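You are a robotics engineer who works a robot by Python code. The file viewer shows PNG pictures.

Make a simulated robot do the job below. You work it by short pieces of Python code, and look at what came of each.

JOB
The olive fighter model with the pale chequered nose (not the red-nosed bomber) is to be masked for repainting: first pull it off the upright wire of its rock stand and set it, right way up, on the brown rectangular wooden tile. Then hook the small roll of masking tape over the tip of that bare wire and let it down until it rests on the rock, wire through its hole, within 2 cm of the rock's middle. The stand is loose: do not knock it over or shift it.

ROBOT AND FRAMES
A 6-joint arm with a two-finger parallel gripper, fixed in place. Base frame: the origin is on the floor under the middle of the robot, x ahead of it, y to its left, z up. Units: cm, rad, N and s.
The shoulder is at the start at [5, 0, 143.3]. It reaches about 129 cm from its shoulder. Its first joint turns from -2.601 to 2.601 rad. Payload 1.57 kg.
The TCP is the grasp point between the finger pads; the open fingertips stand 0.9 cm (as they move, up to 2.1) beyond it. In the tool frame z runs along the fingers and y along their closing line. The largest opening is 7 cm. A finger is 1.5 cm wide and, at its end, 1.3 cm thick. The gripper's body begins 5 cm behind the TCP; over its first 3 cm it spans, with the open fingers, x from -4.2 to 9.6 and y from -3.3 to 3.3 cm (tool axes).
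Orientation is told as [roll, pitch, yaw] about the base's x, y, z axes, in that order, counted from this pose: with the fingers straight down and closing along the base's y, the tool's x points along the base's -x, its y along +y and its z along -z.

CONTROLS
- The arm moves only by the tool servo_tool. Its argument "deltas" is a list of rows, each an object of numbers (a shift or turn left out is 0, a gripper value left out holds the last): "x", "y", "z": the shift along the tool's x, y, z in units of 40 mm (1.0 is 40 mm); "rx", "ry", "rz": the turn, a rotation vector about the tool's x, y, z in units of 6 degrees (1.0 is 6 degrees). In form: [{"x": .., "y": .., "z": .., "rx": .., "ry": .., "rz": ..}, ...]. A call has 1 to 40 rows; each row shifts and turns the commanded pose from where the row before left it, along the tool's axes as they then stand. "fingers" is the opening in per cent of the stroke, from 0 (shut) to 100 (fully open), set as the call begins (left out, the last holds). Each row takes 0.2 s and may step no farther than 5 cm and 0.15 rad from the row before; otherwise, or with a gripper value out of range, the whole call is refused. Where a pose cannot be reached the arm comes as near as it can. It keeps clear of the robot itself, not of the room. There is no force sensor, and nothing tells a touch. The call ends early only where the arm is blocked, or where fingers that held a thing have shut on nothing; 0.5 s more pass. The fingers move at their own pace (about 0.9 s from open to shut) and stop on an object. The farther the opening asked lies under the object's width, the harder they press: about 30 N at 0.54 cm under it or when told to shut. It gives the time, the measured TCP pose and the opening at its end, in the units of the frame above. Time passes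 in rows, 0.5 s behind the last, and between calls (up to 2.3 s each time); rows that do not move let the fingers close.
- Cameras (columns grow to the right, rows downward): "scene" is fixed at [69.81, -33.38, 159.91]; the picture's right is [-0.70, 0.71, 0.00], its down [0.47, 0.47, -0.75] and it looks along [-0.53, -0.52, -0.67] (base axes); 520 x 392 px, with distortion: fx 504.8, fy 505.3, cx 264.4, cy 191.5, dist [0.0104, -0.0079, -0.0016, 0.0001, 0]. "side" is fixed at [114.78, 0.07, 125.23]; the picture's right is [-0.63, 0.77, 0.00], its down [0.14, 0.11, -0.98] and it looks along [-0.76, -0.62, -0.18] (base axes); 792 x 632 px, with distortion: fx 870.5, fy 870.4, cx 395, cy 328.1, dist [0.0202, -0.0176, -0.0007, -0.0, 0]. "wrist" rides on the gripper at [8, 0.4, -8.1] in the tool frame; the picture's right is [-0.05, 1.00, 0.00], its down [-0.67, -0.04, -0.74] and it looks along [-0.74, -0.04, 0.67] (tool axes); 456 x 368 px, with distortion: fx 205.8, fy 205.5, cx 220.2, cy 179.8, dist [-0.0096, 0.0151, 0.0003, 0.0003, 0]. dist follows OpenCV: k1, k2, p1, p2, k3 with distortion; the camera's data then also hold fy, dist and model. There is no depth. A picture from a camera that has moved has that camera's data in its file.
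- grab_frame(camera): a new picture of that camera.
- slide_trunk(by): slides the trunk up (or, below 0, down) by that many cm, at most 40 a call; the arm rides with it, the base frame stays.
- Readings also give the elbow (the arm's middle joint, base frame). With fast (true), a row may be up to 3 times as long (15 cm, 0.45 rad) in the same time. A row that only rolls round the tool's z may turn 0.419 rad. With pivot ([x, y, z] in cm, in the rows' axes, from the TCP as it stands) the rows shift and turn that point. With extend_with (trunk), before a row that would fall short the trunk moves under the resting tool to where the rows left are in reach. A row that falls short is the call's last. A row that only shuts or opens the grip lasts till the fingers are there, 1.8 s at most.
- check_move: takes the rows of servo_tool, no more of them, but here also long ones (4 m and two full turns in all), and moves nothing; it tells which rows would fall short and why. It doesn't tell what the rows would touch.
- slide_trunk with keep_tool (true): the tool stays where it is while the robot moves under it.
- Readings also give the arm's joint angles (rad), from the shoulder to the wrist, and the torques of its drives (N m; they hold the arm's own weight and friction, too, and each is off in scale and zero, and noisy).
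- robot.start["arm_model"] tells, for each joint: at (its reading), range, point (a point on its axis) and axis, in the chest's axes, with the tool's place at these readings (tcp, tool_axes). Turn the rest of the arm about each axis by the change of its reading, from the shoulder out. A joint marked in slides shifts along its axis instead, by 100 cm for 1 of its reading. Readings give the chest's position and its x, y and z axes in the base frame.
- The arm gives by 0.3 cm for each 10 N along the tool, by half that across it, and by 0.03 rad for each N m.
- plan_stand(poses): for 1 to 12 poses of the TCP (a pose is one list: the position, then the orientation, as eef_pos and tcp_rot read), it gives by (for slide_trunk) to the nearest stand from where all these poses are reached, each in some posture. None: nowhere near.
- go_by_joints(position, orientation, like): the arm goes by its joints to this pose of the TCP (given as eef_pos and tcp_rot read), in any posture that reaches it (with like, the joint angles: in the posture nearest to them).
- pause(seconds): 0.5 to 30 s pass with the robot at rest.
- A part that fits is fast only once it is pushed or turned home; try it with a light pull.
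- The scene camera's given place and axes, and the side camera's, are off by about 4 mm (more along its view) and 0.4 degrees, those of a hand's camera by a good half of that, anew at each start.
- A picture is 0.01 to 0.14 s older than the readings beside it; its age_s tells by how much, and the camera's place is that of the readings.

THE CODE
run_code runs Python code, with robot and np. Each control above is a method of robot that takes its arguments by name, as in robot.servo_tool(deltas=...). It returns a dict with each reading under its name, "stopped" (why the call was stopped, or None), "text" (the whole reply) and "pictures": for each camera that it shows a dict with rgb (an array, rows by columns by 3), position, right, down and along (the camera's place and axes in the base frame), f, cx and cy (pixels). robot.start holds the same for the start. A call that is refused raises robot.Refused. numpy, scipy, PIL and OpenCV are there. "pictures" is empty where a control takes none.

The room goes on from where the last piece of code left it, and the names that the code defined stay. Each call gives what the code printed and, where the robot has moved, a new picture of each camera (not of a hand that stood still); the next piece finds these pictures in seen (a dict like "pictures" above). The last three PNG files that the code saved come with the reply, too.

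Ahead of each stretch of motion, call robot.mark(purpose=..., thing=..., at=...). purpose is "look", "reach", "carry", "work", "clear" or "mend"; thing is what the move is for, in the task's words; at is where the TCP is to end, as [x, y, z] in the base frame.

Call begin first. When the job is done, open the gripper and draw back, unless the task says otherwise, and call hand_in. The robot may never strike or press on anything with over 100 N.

Request:
begin()

```text
The code runs in /workdir/runs/start0.
t: 0.0
eef_pos: [25.58, -56.63, 124.63]
tcp_rot: [0.0, -0.001, -0.002]
width: 6.97
joint angles: [1.222, 0.0, 0.075, 0.049, 0.0, -1.571, -1.222]
joint torques: [0.03, 0.05, 0.07, 0.26, -0.04, 0.0, 0.0]
elbow: [22.27, -47.21, 143.15]
trunk travel left (down, up): [-92.8, 4.2]
chest position: [0.02, -0.01, 143.31]
chest axes: [[1.0, 0.0, 0.0], [0.0, 1.0, 0.0], [0.0, 0.0, 1.0]]
at 0 s; pictures: scene, wrist, side
```

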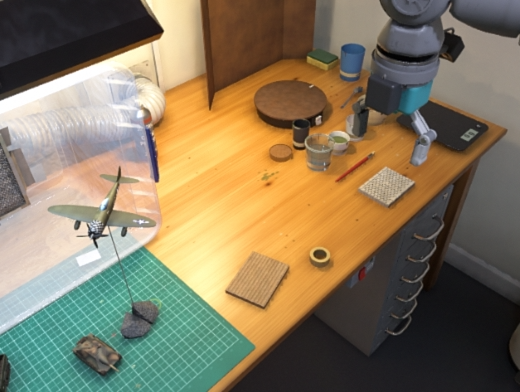

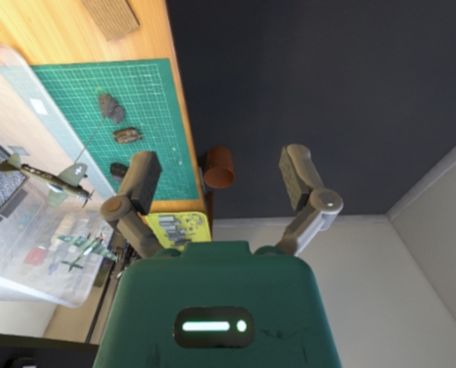

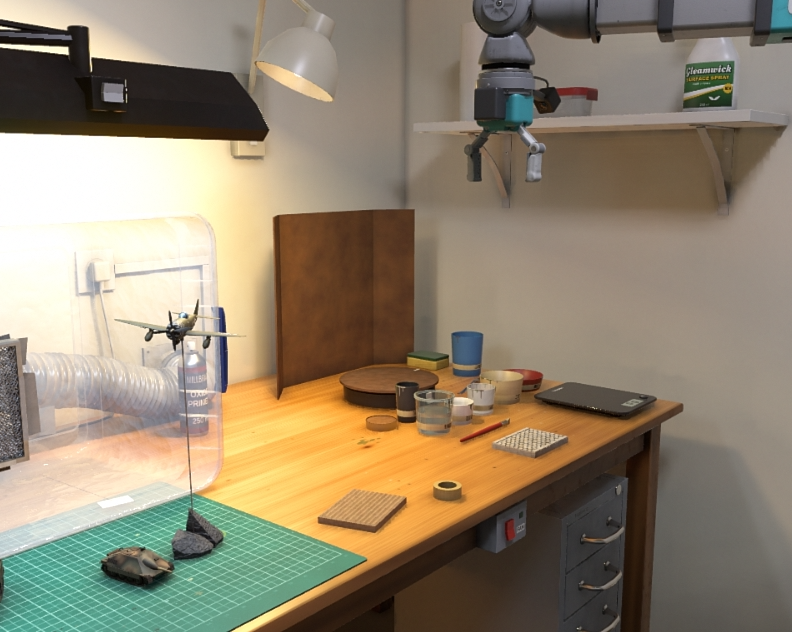

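```python
from PIL import Image
import cv2, json
S=robot.start
print(S.keys())
for k,v in S.items():
    if k!='pictures': print(k, v)
for c,p in S['pictures'].items():
    print(c,{k:v for k,v in p.items() if k!='rgb'})
def crop(p,box,s,name):
    im=Image.fromarray(p['rgb']).crop(box)
    im=im.resize((im.width*s,im.height*s),Image.BICUBIC); im.save(name)
P0=S['pictures']
crop(P0['side'],(100,280,260,380),7,'a.png')
crop(P0['scene'],(35,150,175,265),8,'b.png')
crop(P0['wrist'],(0,70,160,290),5,'c.png')
```

```text
dict_keys(['stopped', 'text', 't', 'eef_pos', 'tcp_rot', 'width', 'joint angles', 'joint torques', 'elbow', 'trunk travel left (down, up)', 'chest position', 'chest axes', 'pictures', 'arm_model'])
stopped None
text t: 0.0
eef_pos: [25.58, -56.63, 124.63]
tcp_rot: [0.0, -0.001, -0.002]
width: 6.97
joint angles: [1.222, 0.0, 0.075, 0.049, 0.0, -1.571, -1.222]
joint torques: [0.03, 0.05, 0.07, 0.26, -0.04, 0.0, 0.0]
elbow: [22.27, -47.21, 143.15]
trunk travel left (down, up): [-92.8, 4.2]
chest position: [0.02, -0.01, 143.31]
chest axes: [[1.0, 0.0, 0.0], [0.0, 1.0, 0.0], [0.0, 0.0, 1.0]]
t 0.0
eef_pos [25.58, -56.63, 124.63]
tcp_rot [0.0, -0.001, -0.002]
width 6.97
joint angles [1.222, 0.0, 0.075, 0.049, 0.0, -1.571, -1.222]
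joint torques [0.03, 0.05, 0.07, 0.26, -0.04, 0.0, 0.0]
elbow [22.27, -47.21, 143.15]
trunk travel left (down, up) [-92.8, 4.2]
chest position [0.02, -0.01, 143.31]
chest axes [[1.0, 0.0, 0.0], [0.0, 1.0, 0.0], [0.0, 0.0, 1.0]]
arm_model {'at': [1.22191, 0.0, 0.07435, 0.04852, -0.00017, -1.5708, -1.22173], 'range': [[-2.56563, 2.56563], [0.0, 0.0], [0.0, 0.31416], [0.0, 0.31416], [-2.86234, 2.86234], [-2.00713, 2.00713], [-3.00197, 3.00197]], 'point': [[5.0, 0.0, -10.98], [5.0, 0.0, 0.02], [19.85, -40.81, 0.02], [22.2, -47.25, 0.02], [22.2, -47.25, 0.02], [25.62, -56.65, 0.02], [25.62, -56.65, -6.48]], 'axis': [[0.0, 0.0, -1.0], [0.0, 0.0, 0.0], [0.3419, -0.9397, 0.0], [0.3419, -0.9397, 0.0], [0.3419, -0.9397, 0.0], [-0.9397, -0.3419, 0.0001], [-0.0001, 0.0, -1.0]], 'slides': [False, False, True, True, False, False, False], 'tcp': [25.61, -56.65, -18.59], 'tool_axes': [[-1.0, 0.0001, 0.0001], [0.0001, 1.0, 0.0], [-0.0001, 0.0, -1.0]]}
scene {'position': array([ 69.81, -33.38, 159.91]), 'right': array([-0.7025,  0.7117,  0.    ]), 'down': array([ 0.4746,  0.4685, -0.7451]), 'along': array([-0.5303, -0.5235, -0.6669]), 'f': 504.8, 'cx': 264.4, 'cy': 191.5, 'fy': 505.3, 'dist': array([ 0.0104, -0.0079, -0.0016,  0.0001,  0.    ]), 'model': 'radial', 'age_s': 0.08}
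wrist {'position': array([ 17.62, -56.38, 132.84]), 'right': array([5.420e-02, 9.985e-01, 2.000e-04]), 'down': array([ 0.6674, -0.0365,  0.7439]), 'along': array([ 0.7428, -0.0402, -0.6683]), 'f': 205.8, 'cx': 220.2, 'cy': 179.8, 'fy': 205.5, 'dist': array([-0.0096,  0.0151,  0.0003,  0.0003,  0.    ]), 'model': 'radial', 'age_s': 0.037}
side {'position': array([1.1478e+02, 7.0000e-02, 1.2523e+02]), 'right': array([-0.6341,  0.7732,  0.    ]), 'down': array([ 0.1395,  0.1144, -0.9836]), 'along': array([-0.7605, -0.6237, -0.1805]), 'f': 870.5, 'cx': 395.0, 'cy': 328.1, 'fy': 870.4, 'dist': array([ 0.0202, -0.0176, -0.0007, -0.    ,  0.    ]), 'model': 'radial', 'age_s': 0.071}
at 0 s; pictures: a.png, b.png, c.png
```

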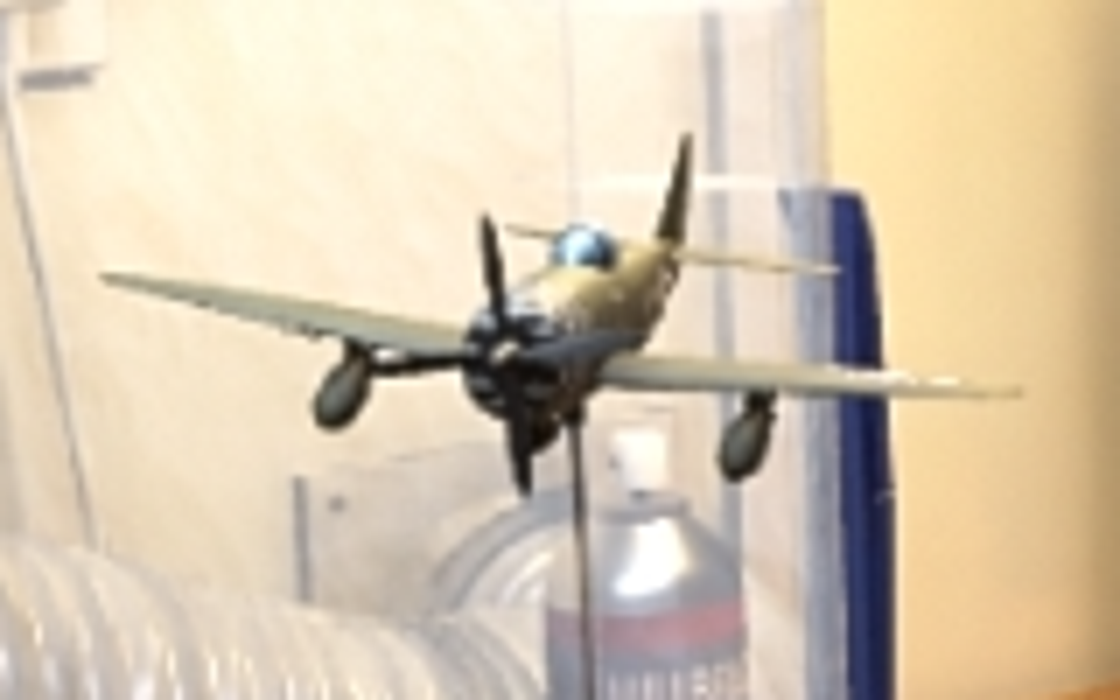

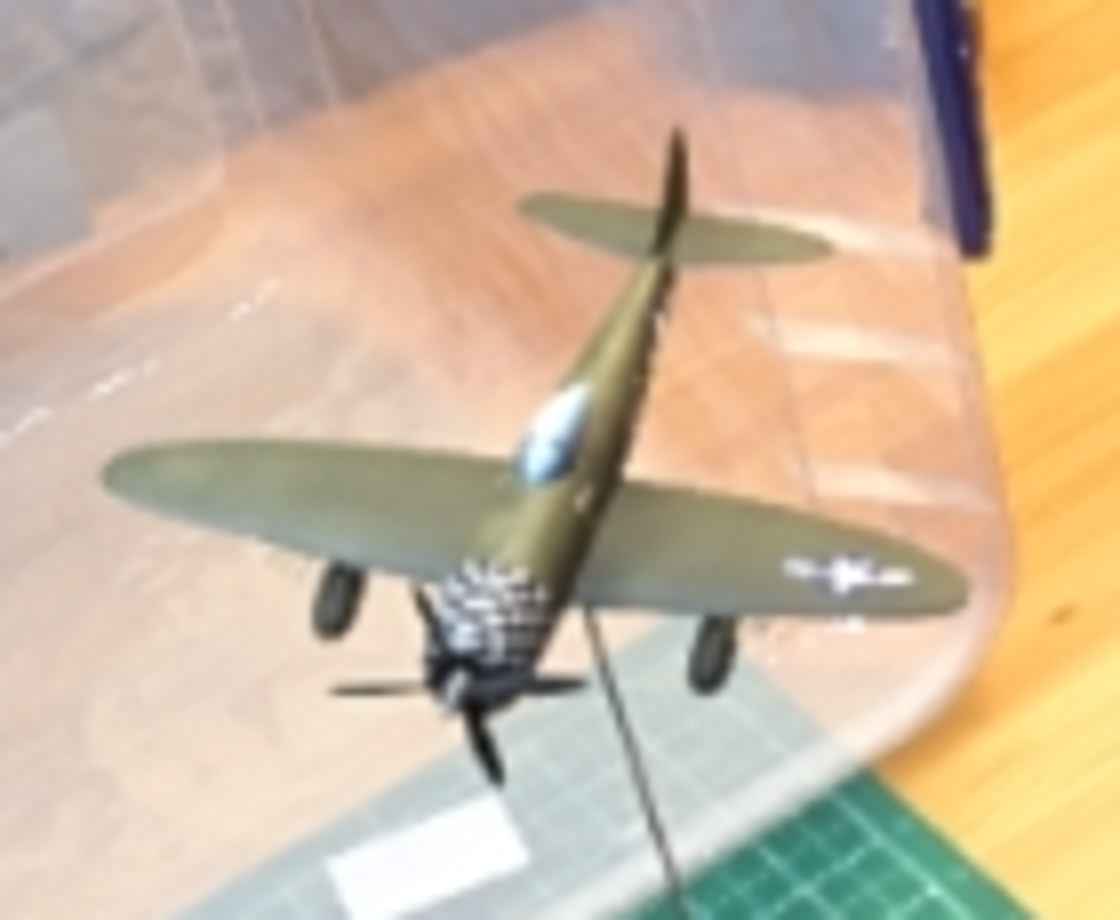

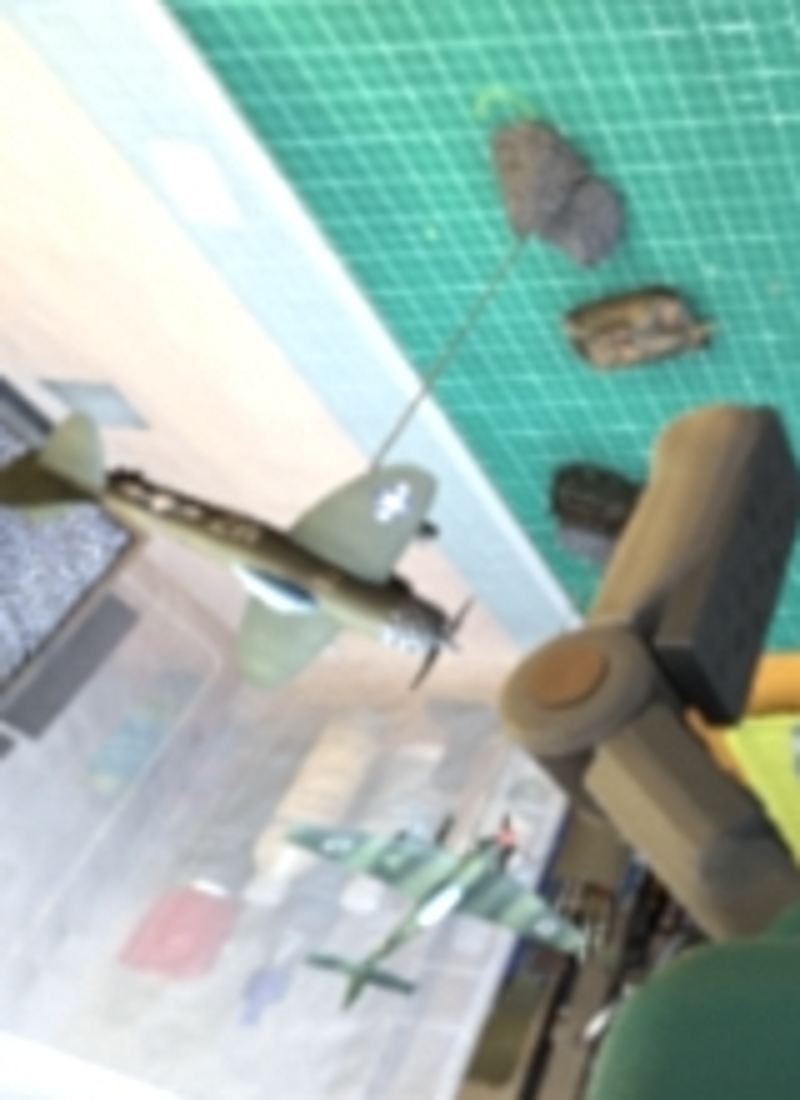

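```python
def K(p): return np.array([[p['f'],0,p['cx']],[0,p.get('fy',p['f']),p['cy']],[0,0,1.]])
def Rc(p):
    R=np.array([p['right'],p['down'],p['along']],float)
    u,s,vt=np.linalg.svd(R); return u@vt
def ray(p,uv):
    n=cv2.undistortPoints(np.array([[uv]],float),K(p),np.array(p['dist'],float))[0,0]
    d=Rc(p).T@np.array([n[0],n[1],1.]); return np.array(p['position'],float), d/np.linalg.norm(d)
def proj(p,X):
    X=np.atleast_2d(np.array(X,float)); Xc=(X-np.array(p['position']))@Rc(p).T
    return cv2.projectPoints(Xc,np.zeros(3),np.zeros(3),K(p),np.array(p['dist'],float))[0][:,0]
def tri(obs):
    A=np.zeros((3,3));b=np.zeros(3)
    for p,uv in obs:
        o,d=ray(p,uv);M=np.eye(3)-np.outer(d,d);A+=M;b+=M@o
    X=np.linalg.solve(A,b)
    return X,[np.round(proj(p,X)[0]-uv,1) for p,uv in obs]
def onz(p,uv,z):
    o,d=ray(p,uv); return o+d*(z-o[2])/d[2]
def un(box,s,x,y): return (box[0]+(x+.5)/s-.5, box[1]+(y+.5)/s-.5)
sd=lambda x,y:(P0['side'],un((100,280),7,x,y))
sc=lambda x,y:(P0['scene'],un((35,150),8,x,y))
wr=lambda x,y:(P0['wrist'],un((0,70),5,x,y))
pts={'spinner':[sd(503,351),sc(453,690),wr(455,645)],
'rtip':[sd(100,276),sc(102,478),wr(260,688)],
'ltip':[sd(1024,392),sc(970,592),wr(415,465)],
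'fin':[sd(687,132),sc(679,126)],
'rstab':[sd(505,228),sc(518,207)],
'lstab':[sd(840,271),sc(836,249),wr(84,412)],
'canopy':[sd(583,235),sc(555,430),wr(275,598)],
'rwheel':[sd(342,395),sc(338,600)],
'lwheel':[sd(746,445),sc(712,655)],
'proptop':[sd(485,213),sc(418,588),wr(414,688)],
'propbot':[sd(526,495),sc(500,785)],
}
for k,o in pts.items():
    X,e=tri(o); print(k,X.round(2),e, tri(o[:2])[0].round(2))
crop(P0['side'],(140,470,260,590),8,'a.png')
crop(P0['scene'],(100,280,180,350),12,'b.png')
crop(P0['wrist'],(80,80,140,140),14,'c.png')
```

```text
spinner [ 51.8  -86.47 106.14] [array([ 0.4, -1. ]), array([-0.2,  1.5]), array([-0.7, -0.1])] [ 51.55 -86.9  105.94]
rtip [ 53.6  -95.84 106.66] [array([ 0. , -0.8]), array([-0.5, -0. ]), array([ 0.4, -0.6])] [ 53.51 -95.96 106.52]
ltip [ 42.73 -83.63 104.43] [array([-0.5, -1. ]), array([-0.2,  0.1]), array([ 0.5, -0.7])] [ 42.6  -83.73 104.28]
fin [ 40.44 -95.91 107.65] [array([0., 0.]), array([-0., -0.])] [ 40.44 -95.91 107.65]
rstab [ 43.28 -98.06 105.89] [array([-0.2, -0.1]), array([0.2, 0. ])] [ 43.28 -98.06 105.89]
lstab [ 39.11 -93.05 105.13] [array([-0. , -0.8]), array([-0.3,  0.5]), array([-0.1, -0.5])] [ 38.92 -93.29 104.97]
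canopy [ 47.03 -90.47 107.1 ] [array([ 0.3, -0.6]), array([-0.7, -0.2]), array([ 0.5, -0.6])] [ 46.96 -90.54 106.99]
rwheel [ 51.36 -91.96 104.51] [array([-0., -0.]), array([0., 0.])] [ 51.36 -91.96 104.51]
lwheel [ 46.76 -86.49 103.59] [array([-0.3, -0.1]), array([0.2, 0. ])] [ 46.76 -86.49 103.59]
proptop [ 51.63 -87.01 108.44] [array([ 0.4, -0.6]), array([-0.5,  0.6]), array([-0.2, -0.2])] [ 51.49 -87.24 108.31]
propbot [ 51.36 -86.68 103.38] [array([0., 0.]), array([-0., -0.])] [ 51.36 -86.68 103.38]
at 0 s; pictures: a.png, b.png, c.png
```

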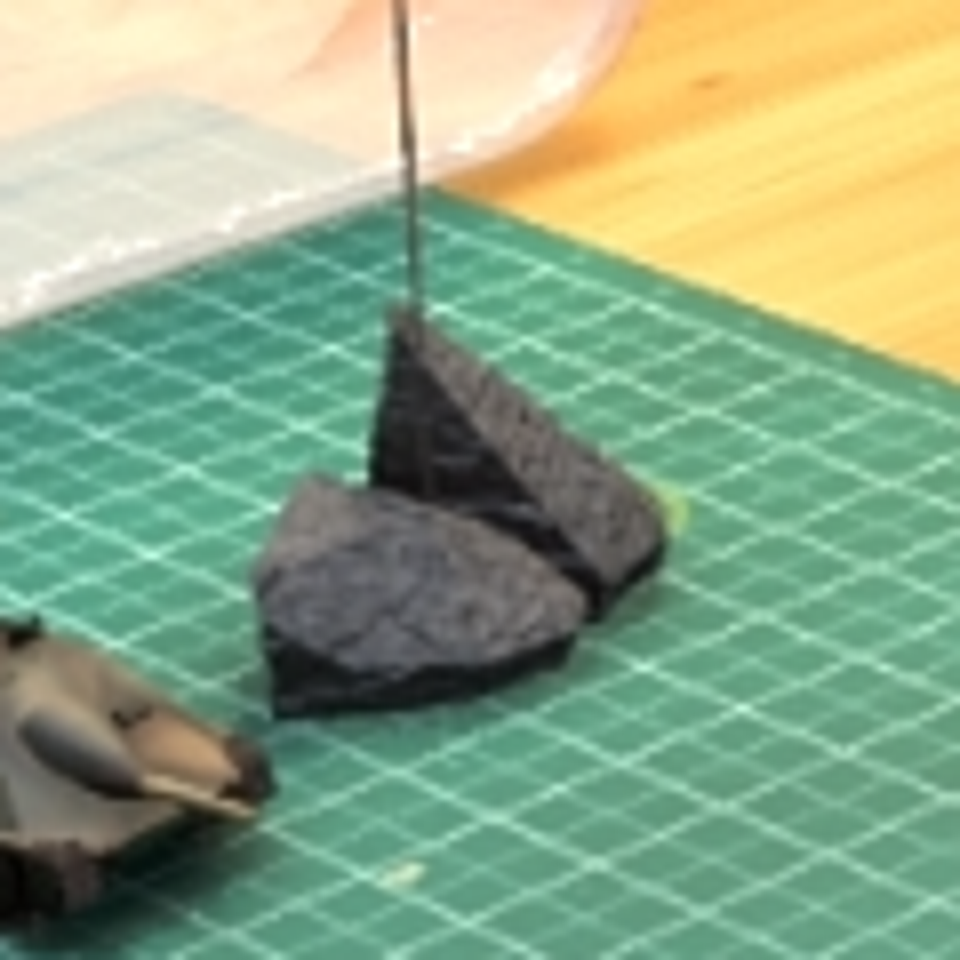

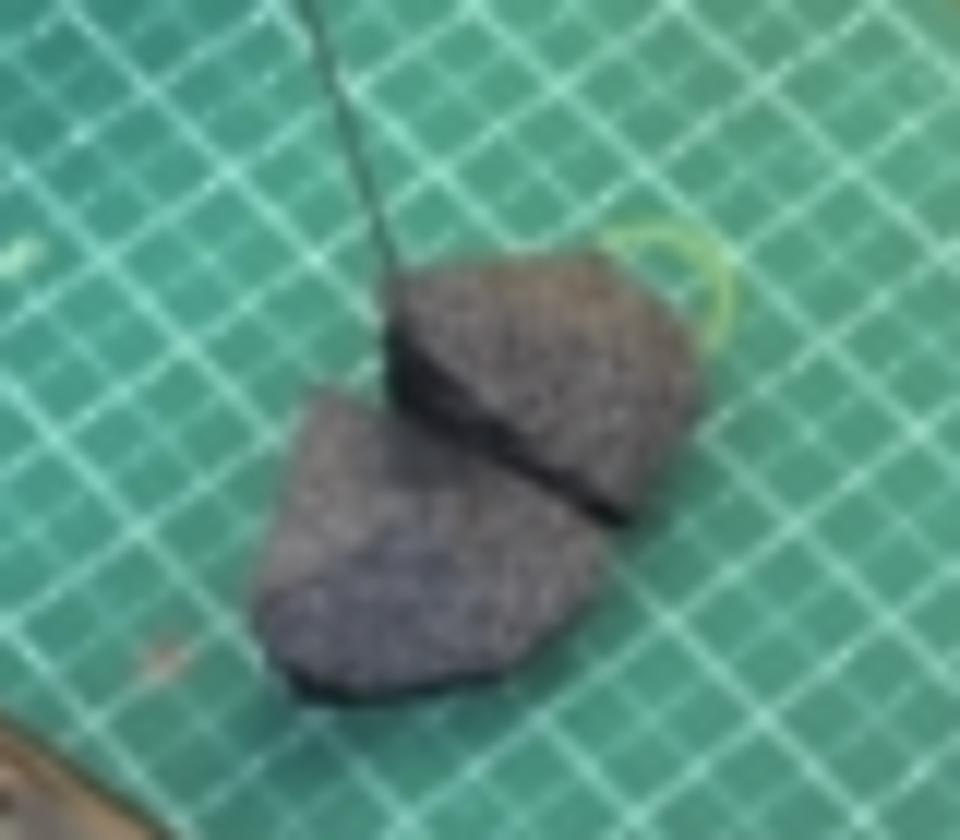

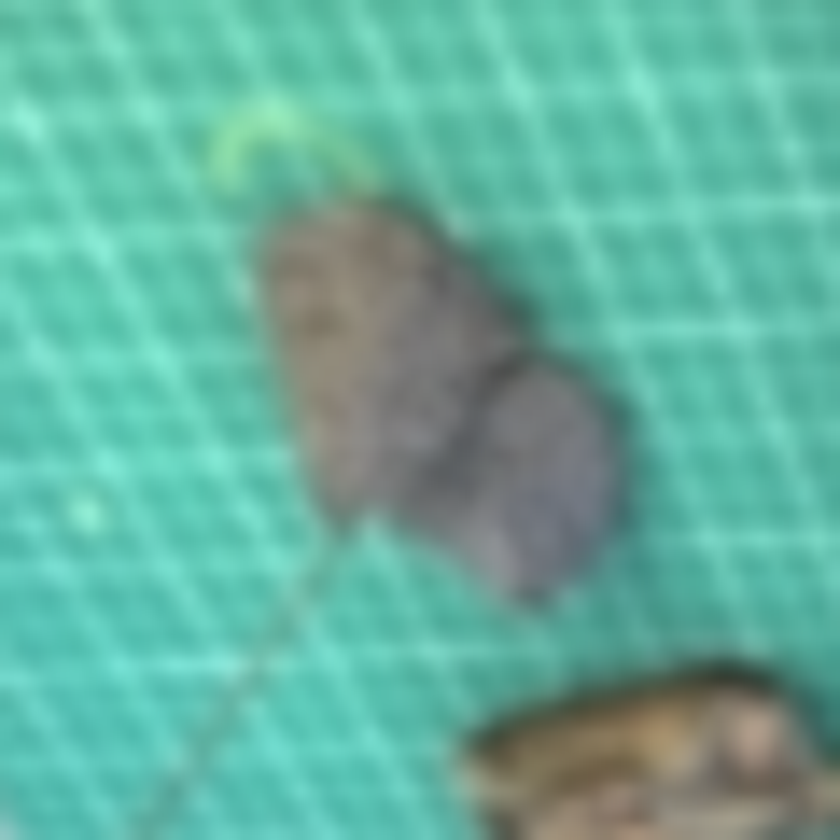

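```python
crop(P0['side'],(305,465,475,545),7,'a.png')
crop(P0['scene'],(215,235,345,315),9,'b.png')
crop(P0['wrist'],(60,0,180,80),8,'c.png')
```

```text
at 0 s; pictures: a.png, b.png, c.png
```

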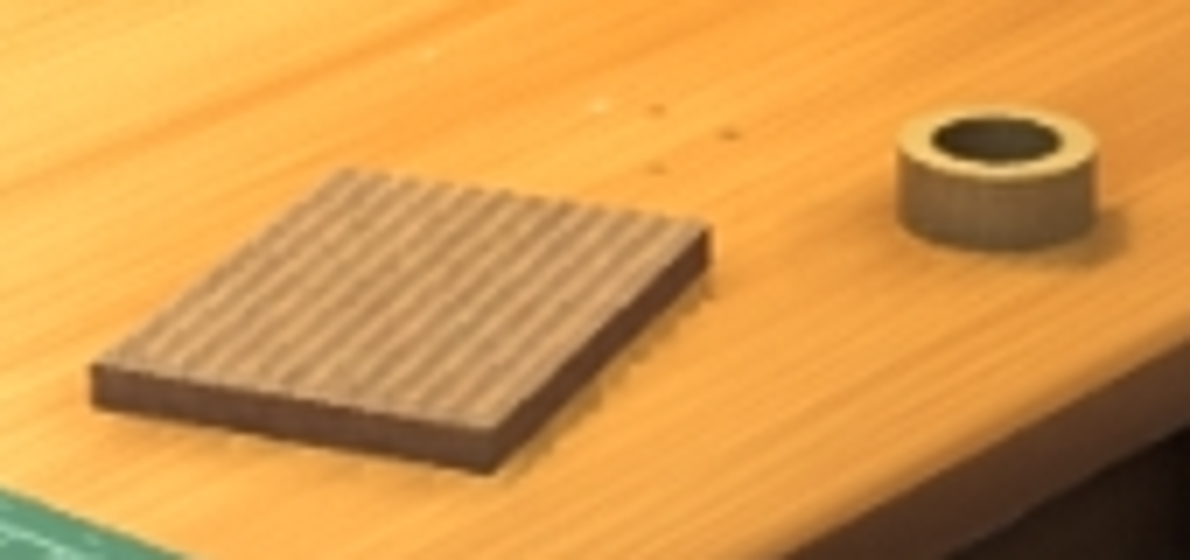

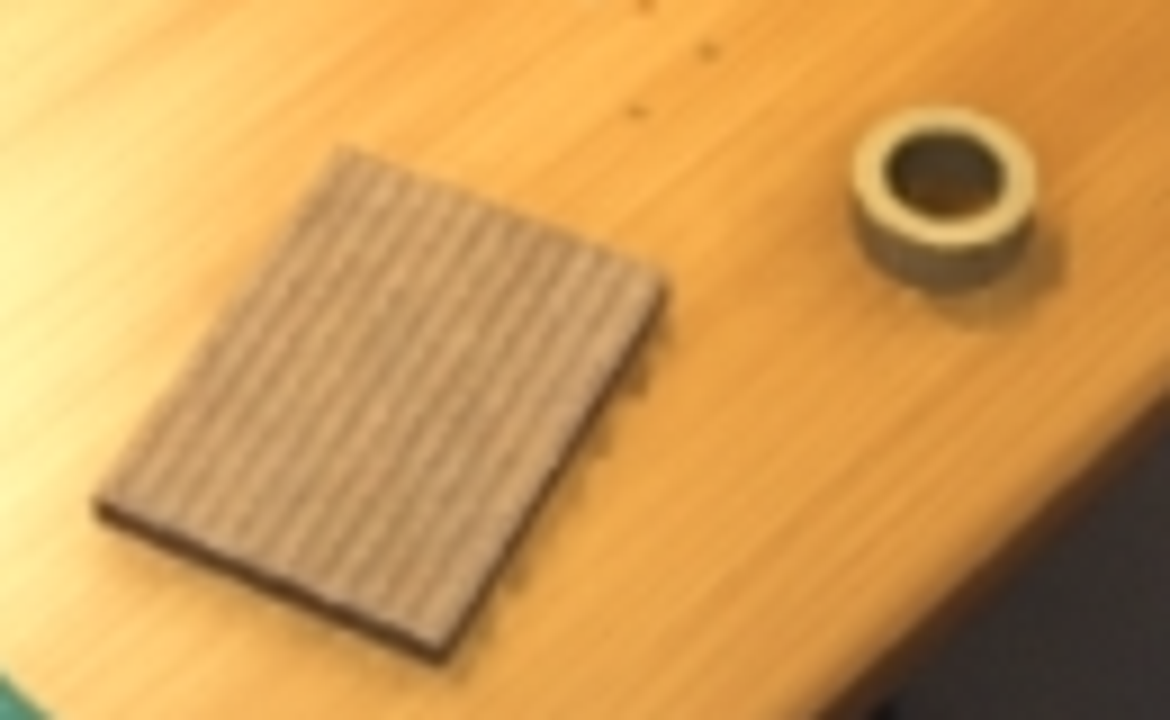

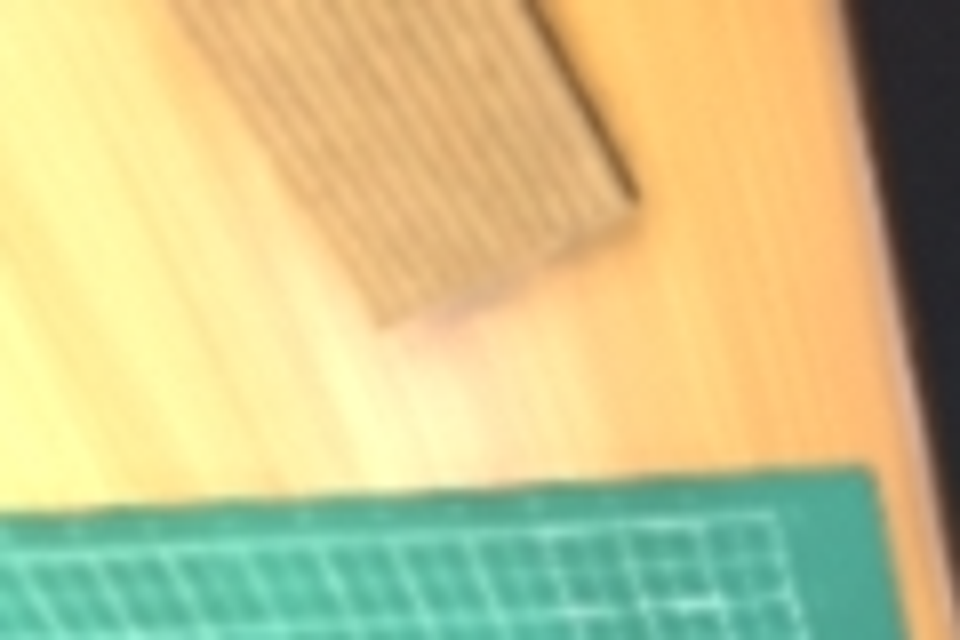

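```python
mk=lambda p,b,s:(lambda x,y:(p,un(b,s,x,y)))
sd2=mk(P0['side'],(305,465),7); sc2=mk(P0['scene'],(215,235),9); wr2=mk(P0['wrist'],(60,0),8)
sd3=mk(P0['side'],(140,470),8); sc3=mk(P0['scene'],(100,280),12); wr3=mk(P0['wrist'],(80,80),14)
pts2={'t1':[sd2(91,364),sc2(94,497),wr2(379,333)],
't2':[sd2(493,431),sc2(441,650),wr2(635,209)],
't3':[sd2(711,224),sc2(668,275)],
't4':[sd2(341,167),sc2(341,144)],
'tapetop':[sd2(997,139),sc2(944,175)],
'wirebase':[sd3(416,312),sc3(393,275),wr3(343,525)],
'rockA':[sd3(275,718),sc3(300,700)],
'rockB':[sd3(598,620),sc3(630,525)],
'rockC':[sd3(308,474),sc3(315,387)],
'matcorner':[(P0['side'],(367,559)),(P0['scene'],(255.5,347)),wr2(872,464)],
'dot1':[sd2(657,168),sc2(637,111)],
'dot2':[sd2(729,134),sc2(708,50)],
'dot3':[sd2(655,109),sc2(644,3)],
'speck':[sd3(402,876),sc3(163,660)],
}
for k,o in pts2.items():
    X,e=tri(o); print(k,X.round(2),e, tri(o[:2])[0].round(2))
crop(P0['side'],(0,0,400,320),3,'a.png')
crop(P0['scene'],(0,0,260,200),4,'b.png')
crop(P0['side'],(440,0,792,200),3,'c.png')
```

```text
t1 [ 30.29 -83.75  76.  ] [array([-0.6, -0.7]), array([-0.1,  0.4]), array([ 0.1, -0.5])] [ 30.1  -83.88  75.8 ]
t2 [ 27.72 -75.15  76.04] [array([-1.1, -0.8]), array([0. , 0.5]), array([ 0.2, -0.7])] [ 27.47 -75.28  75.8 ]
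t3 [ 16.05 -78.88  75.83] [array([-1., -0.]), array([0.7, 0.1])] [ 16.05 -78.88  75.83]
t4 [ 18.67 -87.39  75.87] [array([-0.9, -0.1]), array([0.6, 0.1])] [ 18.67 -87.39  75.87]
tapetop [  9.6  -75.83  76.63] [array([-0.8, -0. ]), array([0.6, 0.1])] [  9.6  -75.83  76.63]
wirebase [ 46.91 -90.87  80.78] [array([-1. , -1.9]), array([0.1, 1.5]), array([-0.3, -0.6])] [ 46.5  -91.44  80.27]
rockA [ 50.79 -89.61  75.06] [array([0.3, 0.1]), array([-0.2, -0. ])] [ 50.79 -89.61  75.06]
rockB [ 45.18 -88.44  75.13] [array([-0.1, -0. ]), array([0.1, 0. ])] [ 45.18 -88.44  75.13]
rockC [ 47.88 -92.6   77.51] [array([-0.4, -0.1]), array([0.3, 0. ])] [ 47.88 -92.6   77.51]
matcorner [ 34.74 -70.37  75.09] [array([-0.4, -0.7]), array([-0.1,  0.6]), array([-0. , -0.4])] [ 34.52 -70.53  74.87]
dot1 [ 12.06 -83.6   74.81] [array([-0.7, -0. ]), array([0.5, 0.1])] [ 12.06 -83.6   74.81]
dot2 [  9.26 -83.74  74.78] [array([-0.7, -0. ]), array([0.5, 0.1])] [  9.26 -83.74  74.78]
dot3 [  9.27 -85.94  74.88] [array([-0.7, -0. ]), array([0.5, 0.1])] [  9.27 -85.94  74.88]
speck [ 49.82 -91.62  72.02] [array([-17.8,  -5. ]), array([12.5,  2.4])] [ 49.82 -91.62  72.02]
at 0 s; pictures: a.png, b.png, c.png
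```

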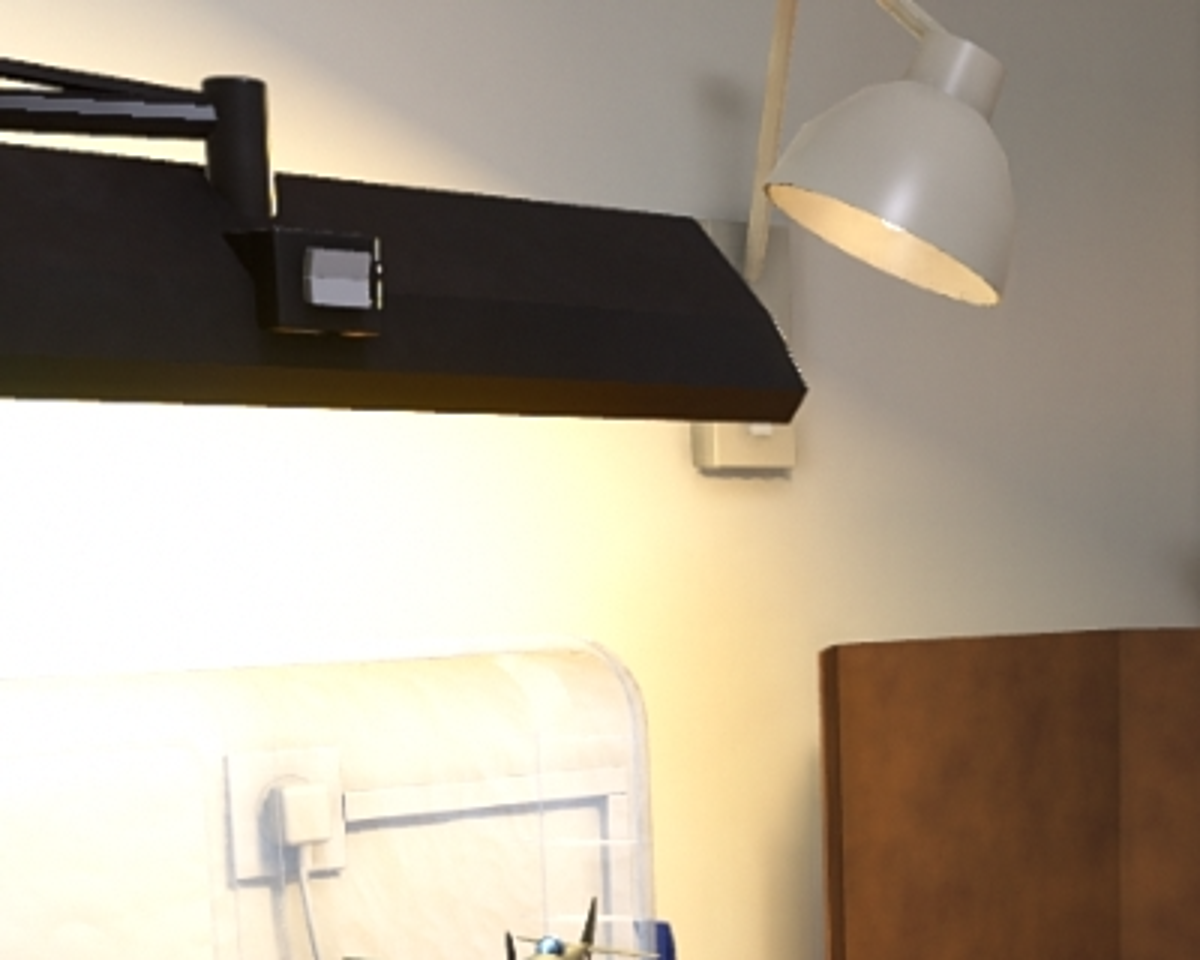

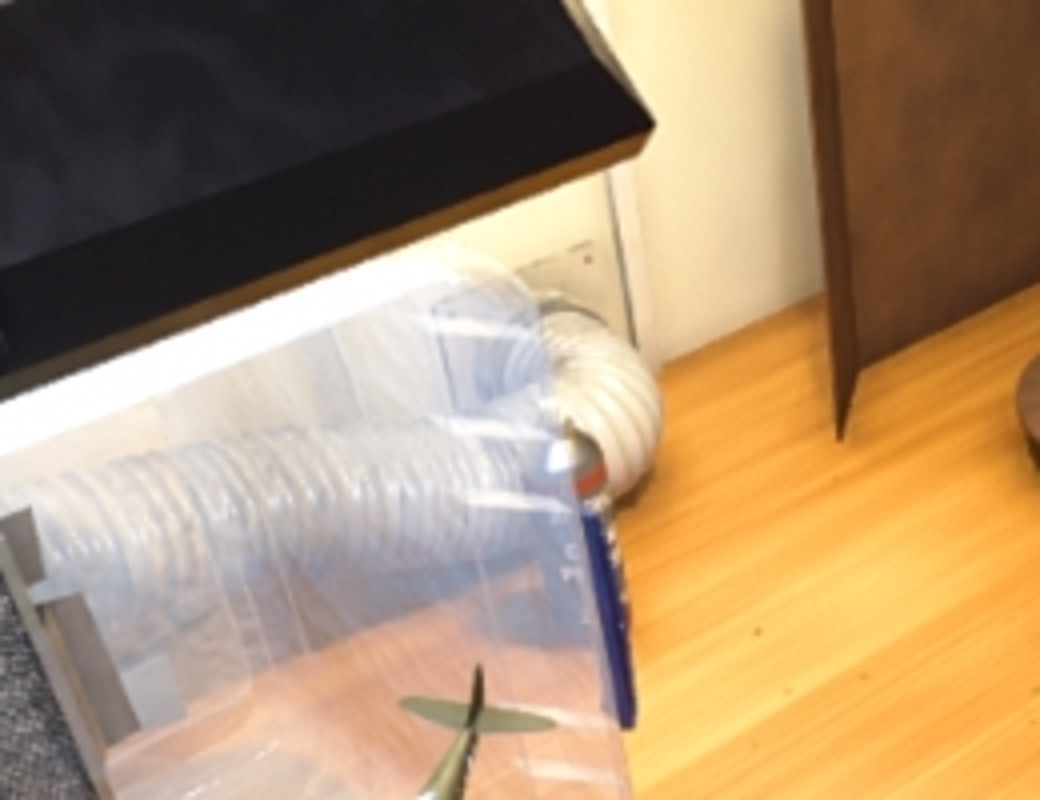

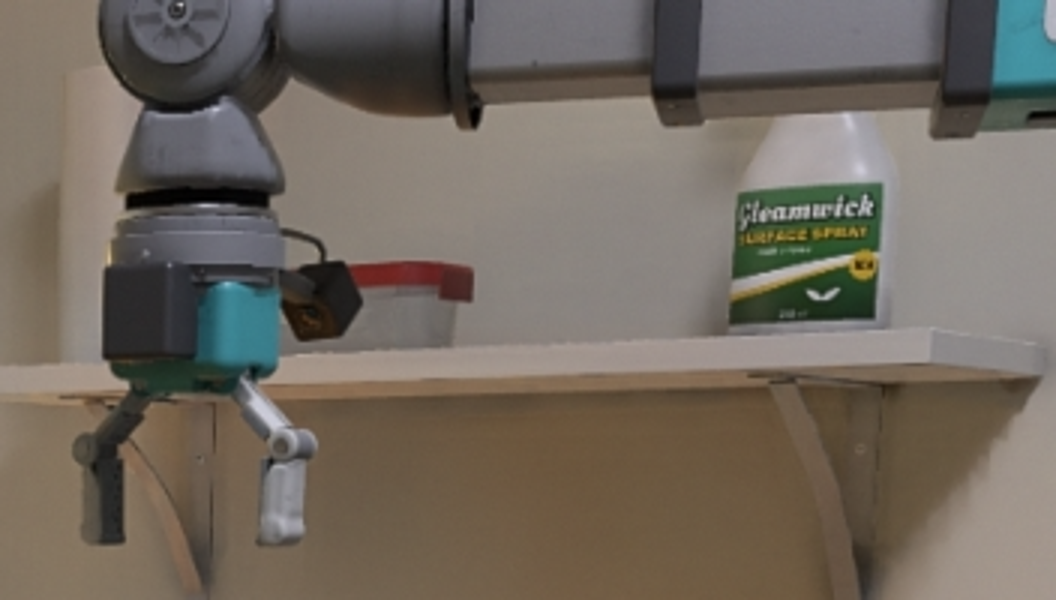

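```python
sd4=mk(P0['side'],(0,0),3); sc4=mk(P0['scene'],(0,0),4)
for k,o in {'hoodfront':[sd4(807,390),sc4(655,124)],'hoodlow':[sd4(791,423),sc4(640,153)],'hoodmid':[sd4(768,315),sc4(595,58)],'boothtop':[sd4(625,670),sc4(510,275)],'boothbot':[(P0['side'],(215,485)),(P0['scene'],(153,238))]}.items():
    X,e=tri(o); print(k,X.round(2),e)
# hood front edge direction
for uv in [sc4(655,124),sc4(300,255),sc4(0,380)]:
    print(onz(uv[0],uv[1],129.8).round(1))
# booth front lower rim
for uv in [(0,335),(100,268),(140,247)]:
    print(onz(P0['scene'],uv,75.5).round(1))
crop(P0['wrist'],(0,140,230,368),5,'a.png')
crop(P0['scene'],(330,0,520,180),6,'b.png')
for c in ['scene','side']: print(c,proj(P0[c],[[25.58,-56.63-4.15,123.73],[25.58,-56.63+4.15,123.73]]))
```

```text
hoodfront [ 32.63 -89.32 130.33] [array([-0.2, -0.1]), array([0.2, 0.1])]
hoodlow [ 32.63 -90.46 128.91] [array([-0.4, -0.1]), array([0.4, 0.1])]
hoodmid [ 34.91 -89.03 133.4 ] [array([0.8, 0.3]), array([-0.8, -0.2])]
boothtop [  29.64 -106.64  117.02] [array([-0.2, -0.1]), array([0.2, 0.1])]
boothbot [  31.68 -105.61   76.  ] [array([-3.3, -0.7]), array([2.3, 0.4])]
[ 32.  -90.4 129.8]
[ 45.5 -90.5 129.8]
[ 55.3 -89.9 129.8]
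[  67.1 -106.6   75.5]
[  44.9 -107.4   75.5]
[  35.4 -106.3   75.5]
scene [[358.81519202 135.35523487]
 [417.81218867 165.22907513]]
side [[473.15481755 180.76114532]
 [532.6362937  181.34841304]]
at 0 s; pictures: a.png, b.png
```

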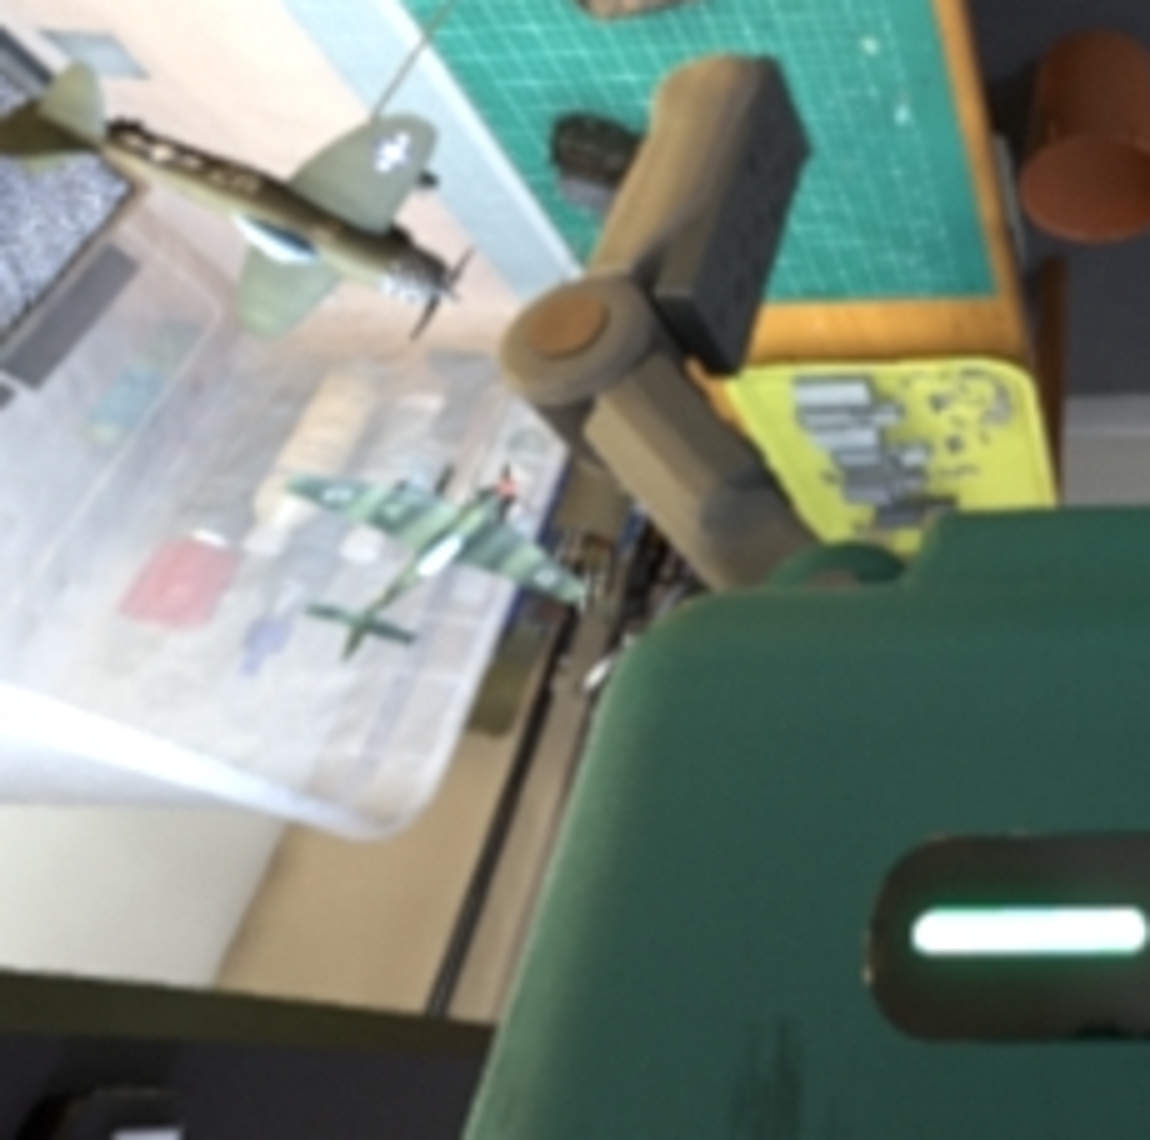

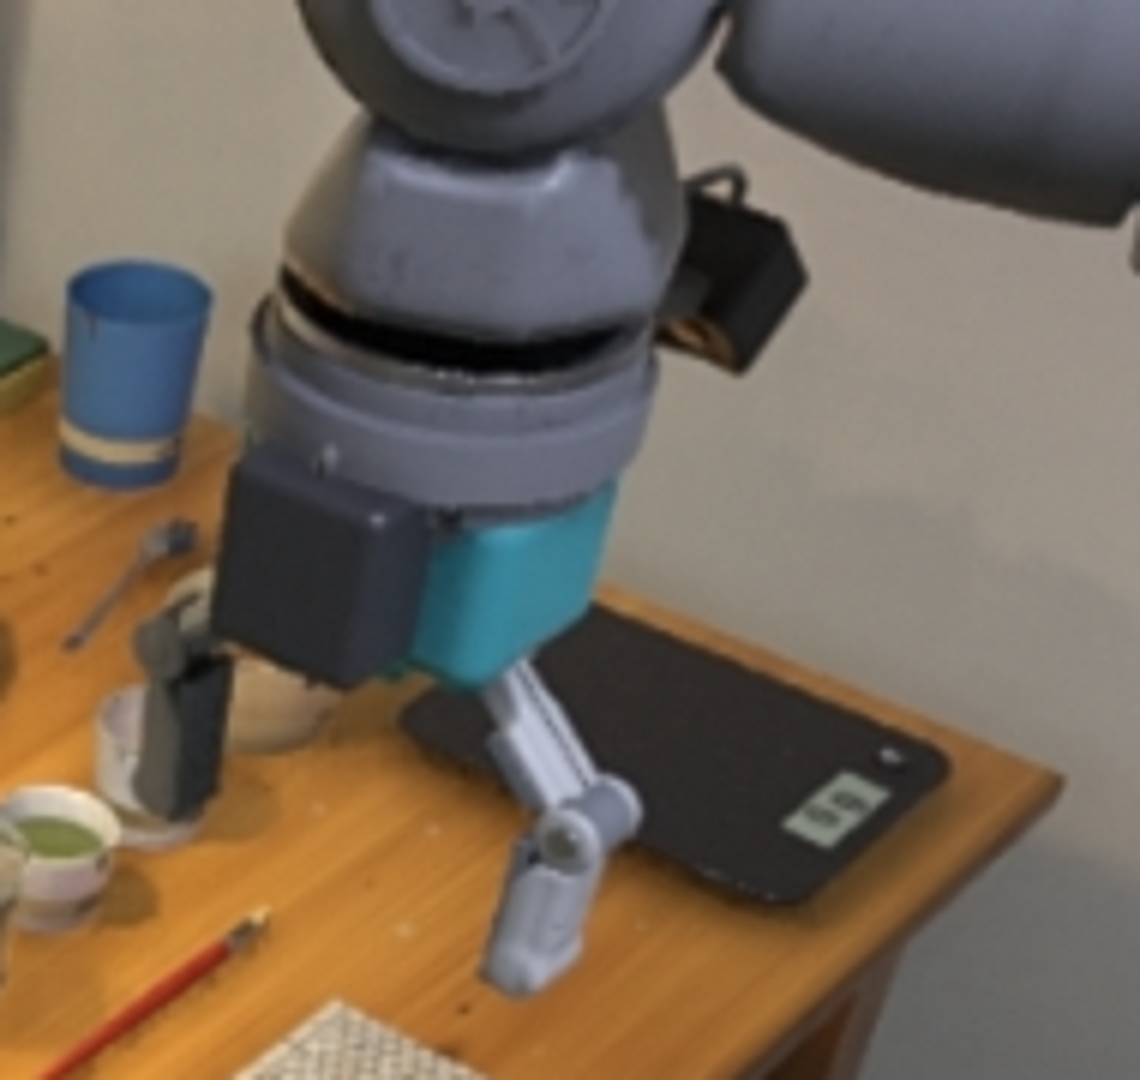

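```python
from scipy.spatial.transform import Rotation as Rot, Slerp
R0=np.diag([-1.,1,-1])
def rpy2R(r): return Rot.from_euler('xyz',r).as_matrix()@R0
def R2rpy(R): return Rot.from_matrix(R@R0.T).as_euler('xyz')
nz=lambda v:np.array(v,float)/np.linalg.norm(v)
Q={k:tri(o[:2])[0] for k,o in pts.items()}
Lf=nz(Q['ltip']-Q['rtip']); tail=(Q['rstab']+Q['lstab'])/2
Up=nz(Q['proptop']-Q['propbot'])
Fw=Q['spinner']-tail; Fw=nz(Fw-Lf*(Fw@Lf)); Upl=np.cross(Fw,Lf)
print(Fw,Lf,Upl,Up, nz(Q['spinner']-tail)@Lf)
Rp=np.array([Fw,Lf,Upl]).T
for k,v in Q.items(): print(k,((v-Q['spinner'])@Rp).round(2))
# wire line
def wire_px(p,a,b,n=25,w=4):
    g=p['rgb'].astype(float).sum(2); out=[]
    for t in np.linspace(0,1,n):
        u,v=np.array(a)*(1-t)+np.array(b)*t; v=int(round(v)); u0=int(round(u))
        s=g[v,u0-w:u0+w+1]; i=np.argmin(s[1:-1])+1
        d=(s[i-1]-s[i+1])/(2*(s[i-1]-2*s[i]+s[i+1])+1e-9); out.append((u0-w+i+d,v))
    return np.array(out)
w1=wire_px(P0['side'],(182,343),(191.5,505)); w2=wire_px(P0['scene'],(109,229),(131.5,300))
for w in (w1,w2):
    c=np.polyfit(w[:,1],w[:,0],1); print(c,(w[:,0]-np.polyval(c,w[:,1])).round(1))
def plane_of(p,w):
    D=np.array([ray(p,uv)[1] for uv in w]); n=np.linalg.svd(D)[2][-1]; return n,n@np.array(p['position'])
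n1,d1=plane_of(P0['side'],w1); n2,d2=plane_of(P0['scene'],w2)
n3,d3=plane_of(P0['wrist'],[wr(372,468)[1],wr(524,238)[1]])
print(n1,n2,n3)
for z in (80.5,104.5):
    A=np.array([n1,n2,n3]);b=np.array([d1,d2,d3])-A[:,2]*z
    print(z,np.linalg.lstsq(A[:,:2],b,rcond=None)[0], np.linalg.solve(A[:2,:2],b[:2]))
print(robot.check_move(deltas=[{'z':1}]*8)['text'])
```

```text
[0.74297195 0.66853437 0.03247258] [-0.65945607  0.73945733 -0.13535344] [-0.11450051  0.07914957  0.99026511] [ 0.02556475 -0.11247603  0.99332552] -0.03443020321289241
spinner [0. 0. 0.]
rtip [-4.58 -8.07 -0.37]
ltip [-4.58  8.47 -0.37]
fin [-14.22   0.44   2.26]
rstab [-13.61  -2.79   0.02]
lstab [-13.69   3.73  -0.02]
canopy [-5.81  0.19  1.27]
rwheel [-3.57 -3.42 -1.79]
lwheel [-3.36  3.78 -1.74]
proptop [-0.19 -0.53  2.32]
propbot [-0.08  0.63 -2.49]
[6.04851772e-02 1.60911919e+02] [ 0.1 -0.  -0.   0.2 -0.2  0.  -0.2  0.  -0.1 -0.   0.1 -0.  -0.3  0.2
  0.   0.1 -0.1  0.1 -0.   0.2  0.1 -0.   0.1 -0.  -0.2]
[ 0.32087837 35.33919088] [ 0.1  0.1 -0.   0.1  0.1  0.1 -0.  -0.1 -0.2  0.   0.4 -0.6 -0.4  0.
  0.4 -0.2 -0.1  0.1  0.2 -0.2  0.   0.   0.2 -0.  -0. ]
[-0.80422566  0.59413218  0.01510114] [ 0.93579477 -0.35218866 -0.01585266] [ 0.74734936  0.66426411 -0.01490384]
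80.5 [ 46.9592033  -90.57038206] [ 46.90229114 -90.67331135]
104.5 [ 47.40309023 -90.54173468] [ 47.26307666 -90.79495822]
would fall short: row 1, 2, 3, 4, 5, 6, 7, 8 (row 1: the arm can't take that pose from this posture; short by 3.9 cm and 0.0 rad; no clear posture reaches the last pose from here; with extend_with the robot looks for a place from which the rows are in reach)
at 0 s; pictures: scene, wrist, side
```

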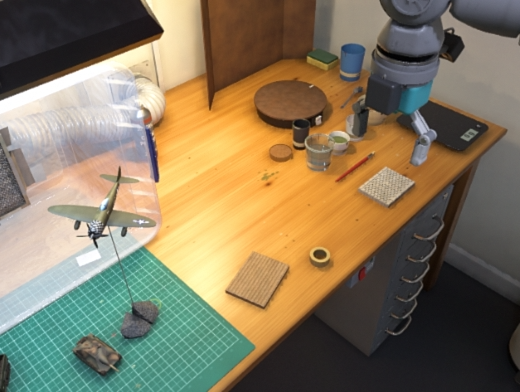

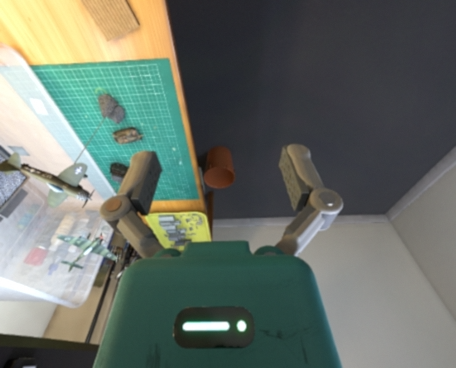

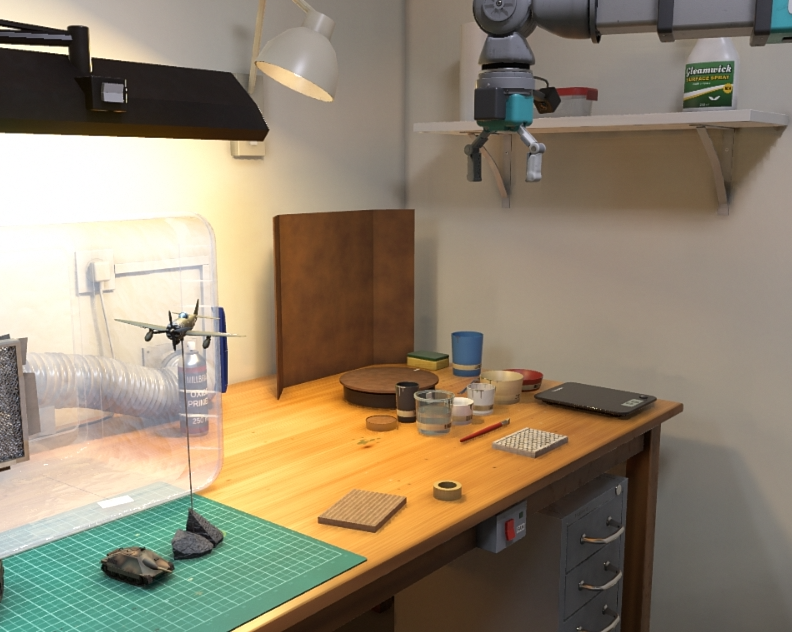

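```python
print(tri([sd4(379,335),(P0['wrist'],(34,361))]))
print(tri([sd4(371,307),(P0['wrist'],(30.5,366.5))]))
# hood edge from wrist view
for uv in [(0,348),(50,351.5),(97,355.5)]:
    print(onz(P0['wrist'],uv,130.3).round(1))
for uv in [(0,334),(50,339),(97,344.5)]:
    print(onz(P0['wrist'],uv,128.9).round(1))
sd5=mk(P0['side'],(440,0),3); sc5=mk(P0['scene'],(330,0),6)
T0=np.array(S['eef_pos']); 
for k,o in {'blk_bl':[sd5(104,357),sc5(211,637)],'blk_br':[sd5(178,360),sc5(340,686)],'blk_tl':[sd5(105,265),sc5(236,462)],'cam_bot':[sd5(340,338),sc5(740,375)],'cam_r':[sd5(363,302),sc5(808,278)],'cam_t':[sd5(345,261),sc5(785,222)],'knuckle':[sd5(283,444),sc5(562,843)],'hub':[sd5(177,9),sc5(487,-5)]}.items():
    X,e=tri(o); print(k,((X-T0)@R0).round(2),e)
for z in (0.05,0.1,0.25): print(robot.check_move(deltas=[{'z':z}])['text'])
im=np.clip((P0['wrist']['rgb']/255.)**0.5*255,0,255).astype(np.uint8); crop({'rgb':im},(0,320,120,368),8,'a.png')
```

```text
(array([ 56.84022284, -85.94478474, 131.70385048]), [array([-0.2, -3. ]), array([ 1.4, -3.1])])
(array([ 56.97110939, -86.14430378, 132.48027179]), [array([-0.1, -1. ]), array([ 0.4, -1. ])])
[ 58.  -93.1 130.3]
[ 74.1 -96.4 130.3]
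[ 104.6 -101.7  130.3]
[ 55.  -91.7 128.9]
[ 65.7 -91.5 128.9]
[ 82.3 -90.9 128.9]
blk_bl [-3.84 -1.55 -6.19] [array([-0.3,  0. ]), array([0.4, 0. ])]
blk_br [-3.11  1.02 -5.99] [array([-2.6,  0.3]), array([2.9, 0.1])]
blk_tl [-3.8  -1.62 -9.6 ] [array([-0.4,  0. ]), array([0.4, 0. ])]
cam_bot [ 9.27  1.2  -7.38] [array([-0.7,  0.2]), array([ 0.8, -0.1])]
cam_r [10.8   1.36 -8.9 ] [array([-0.7,  0.2]), array([ 0.8, -0.1])]
cam_t [  9.38   1.23 -10.45] [array([-0.9,  0.2]), array([ 1. , -0.1])]
knuckle [-0.37  4.3  -2.88] [array([-0.9,  0.2]), array([1., 0.])]
hub [ -4.08   1.53 -18.43] [array([-0.6,  0.1]), array([ 0.8, -0. ])]
every row is in reach
would fall short: row 1 (row 1: the arm can't take that pose from this posture; short by 0.4 cm and 0.0 rad; no clear posture reaches the last pose from here; with extend_with the robot looks for a place from which the rows are in reach)
would fall short: row 1 (row 1: the arm can't take that pose from this posture; short by 1.0 cm and 0.0 rad; no clear posture reaches the last pose from here; with extend_with the robot looks for a place from which the rows are in reach)
at 0 s; pictures: scene, wrist, side, a.png
```

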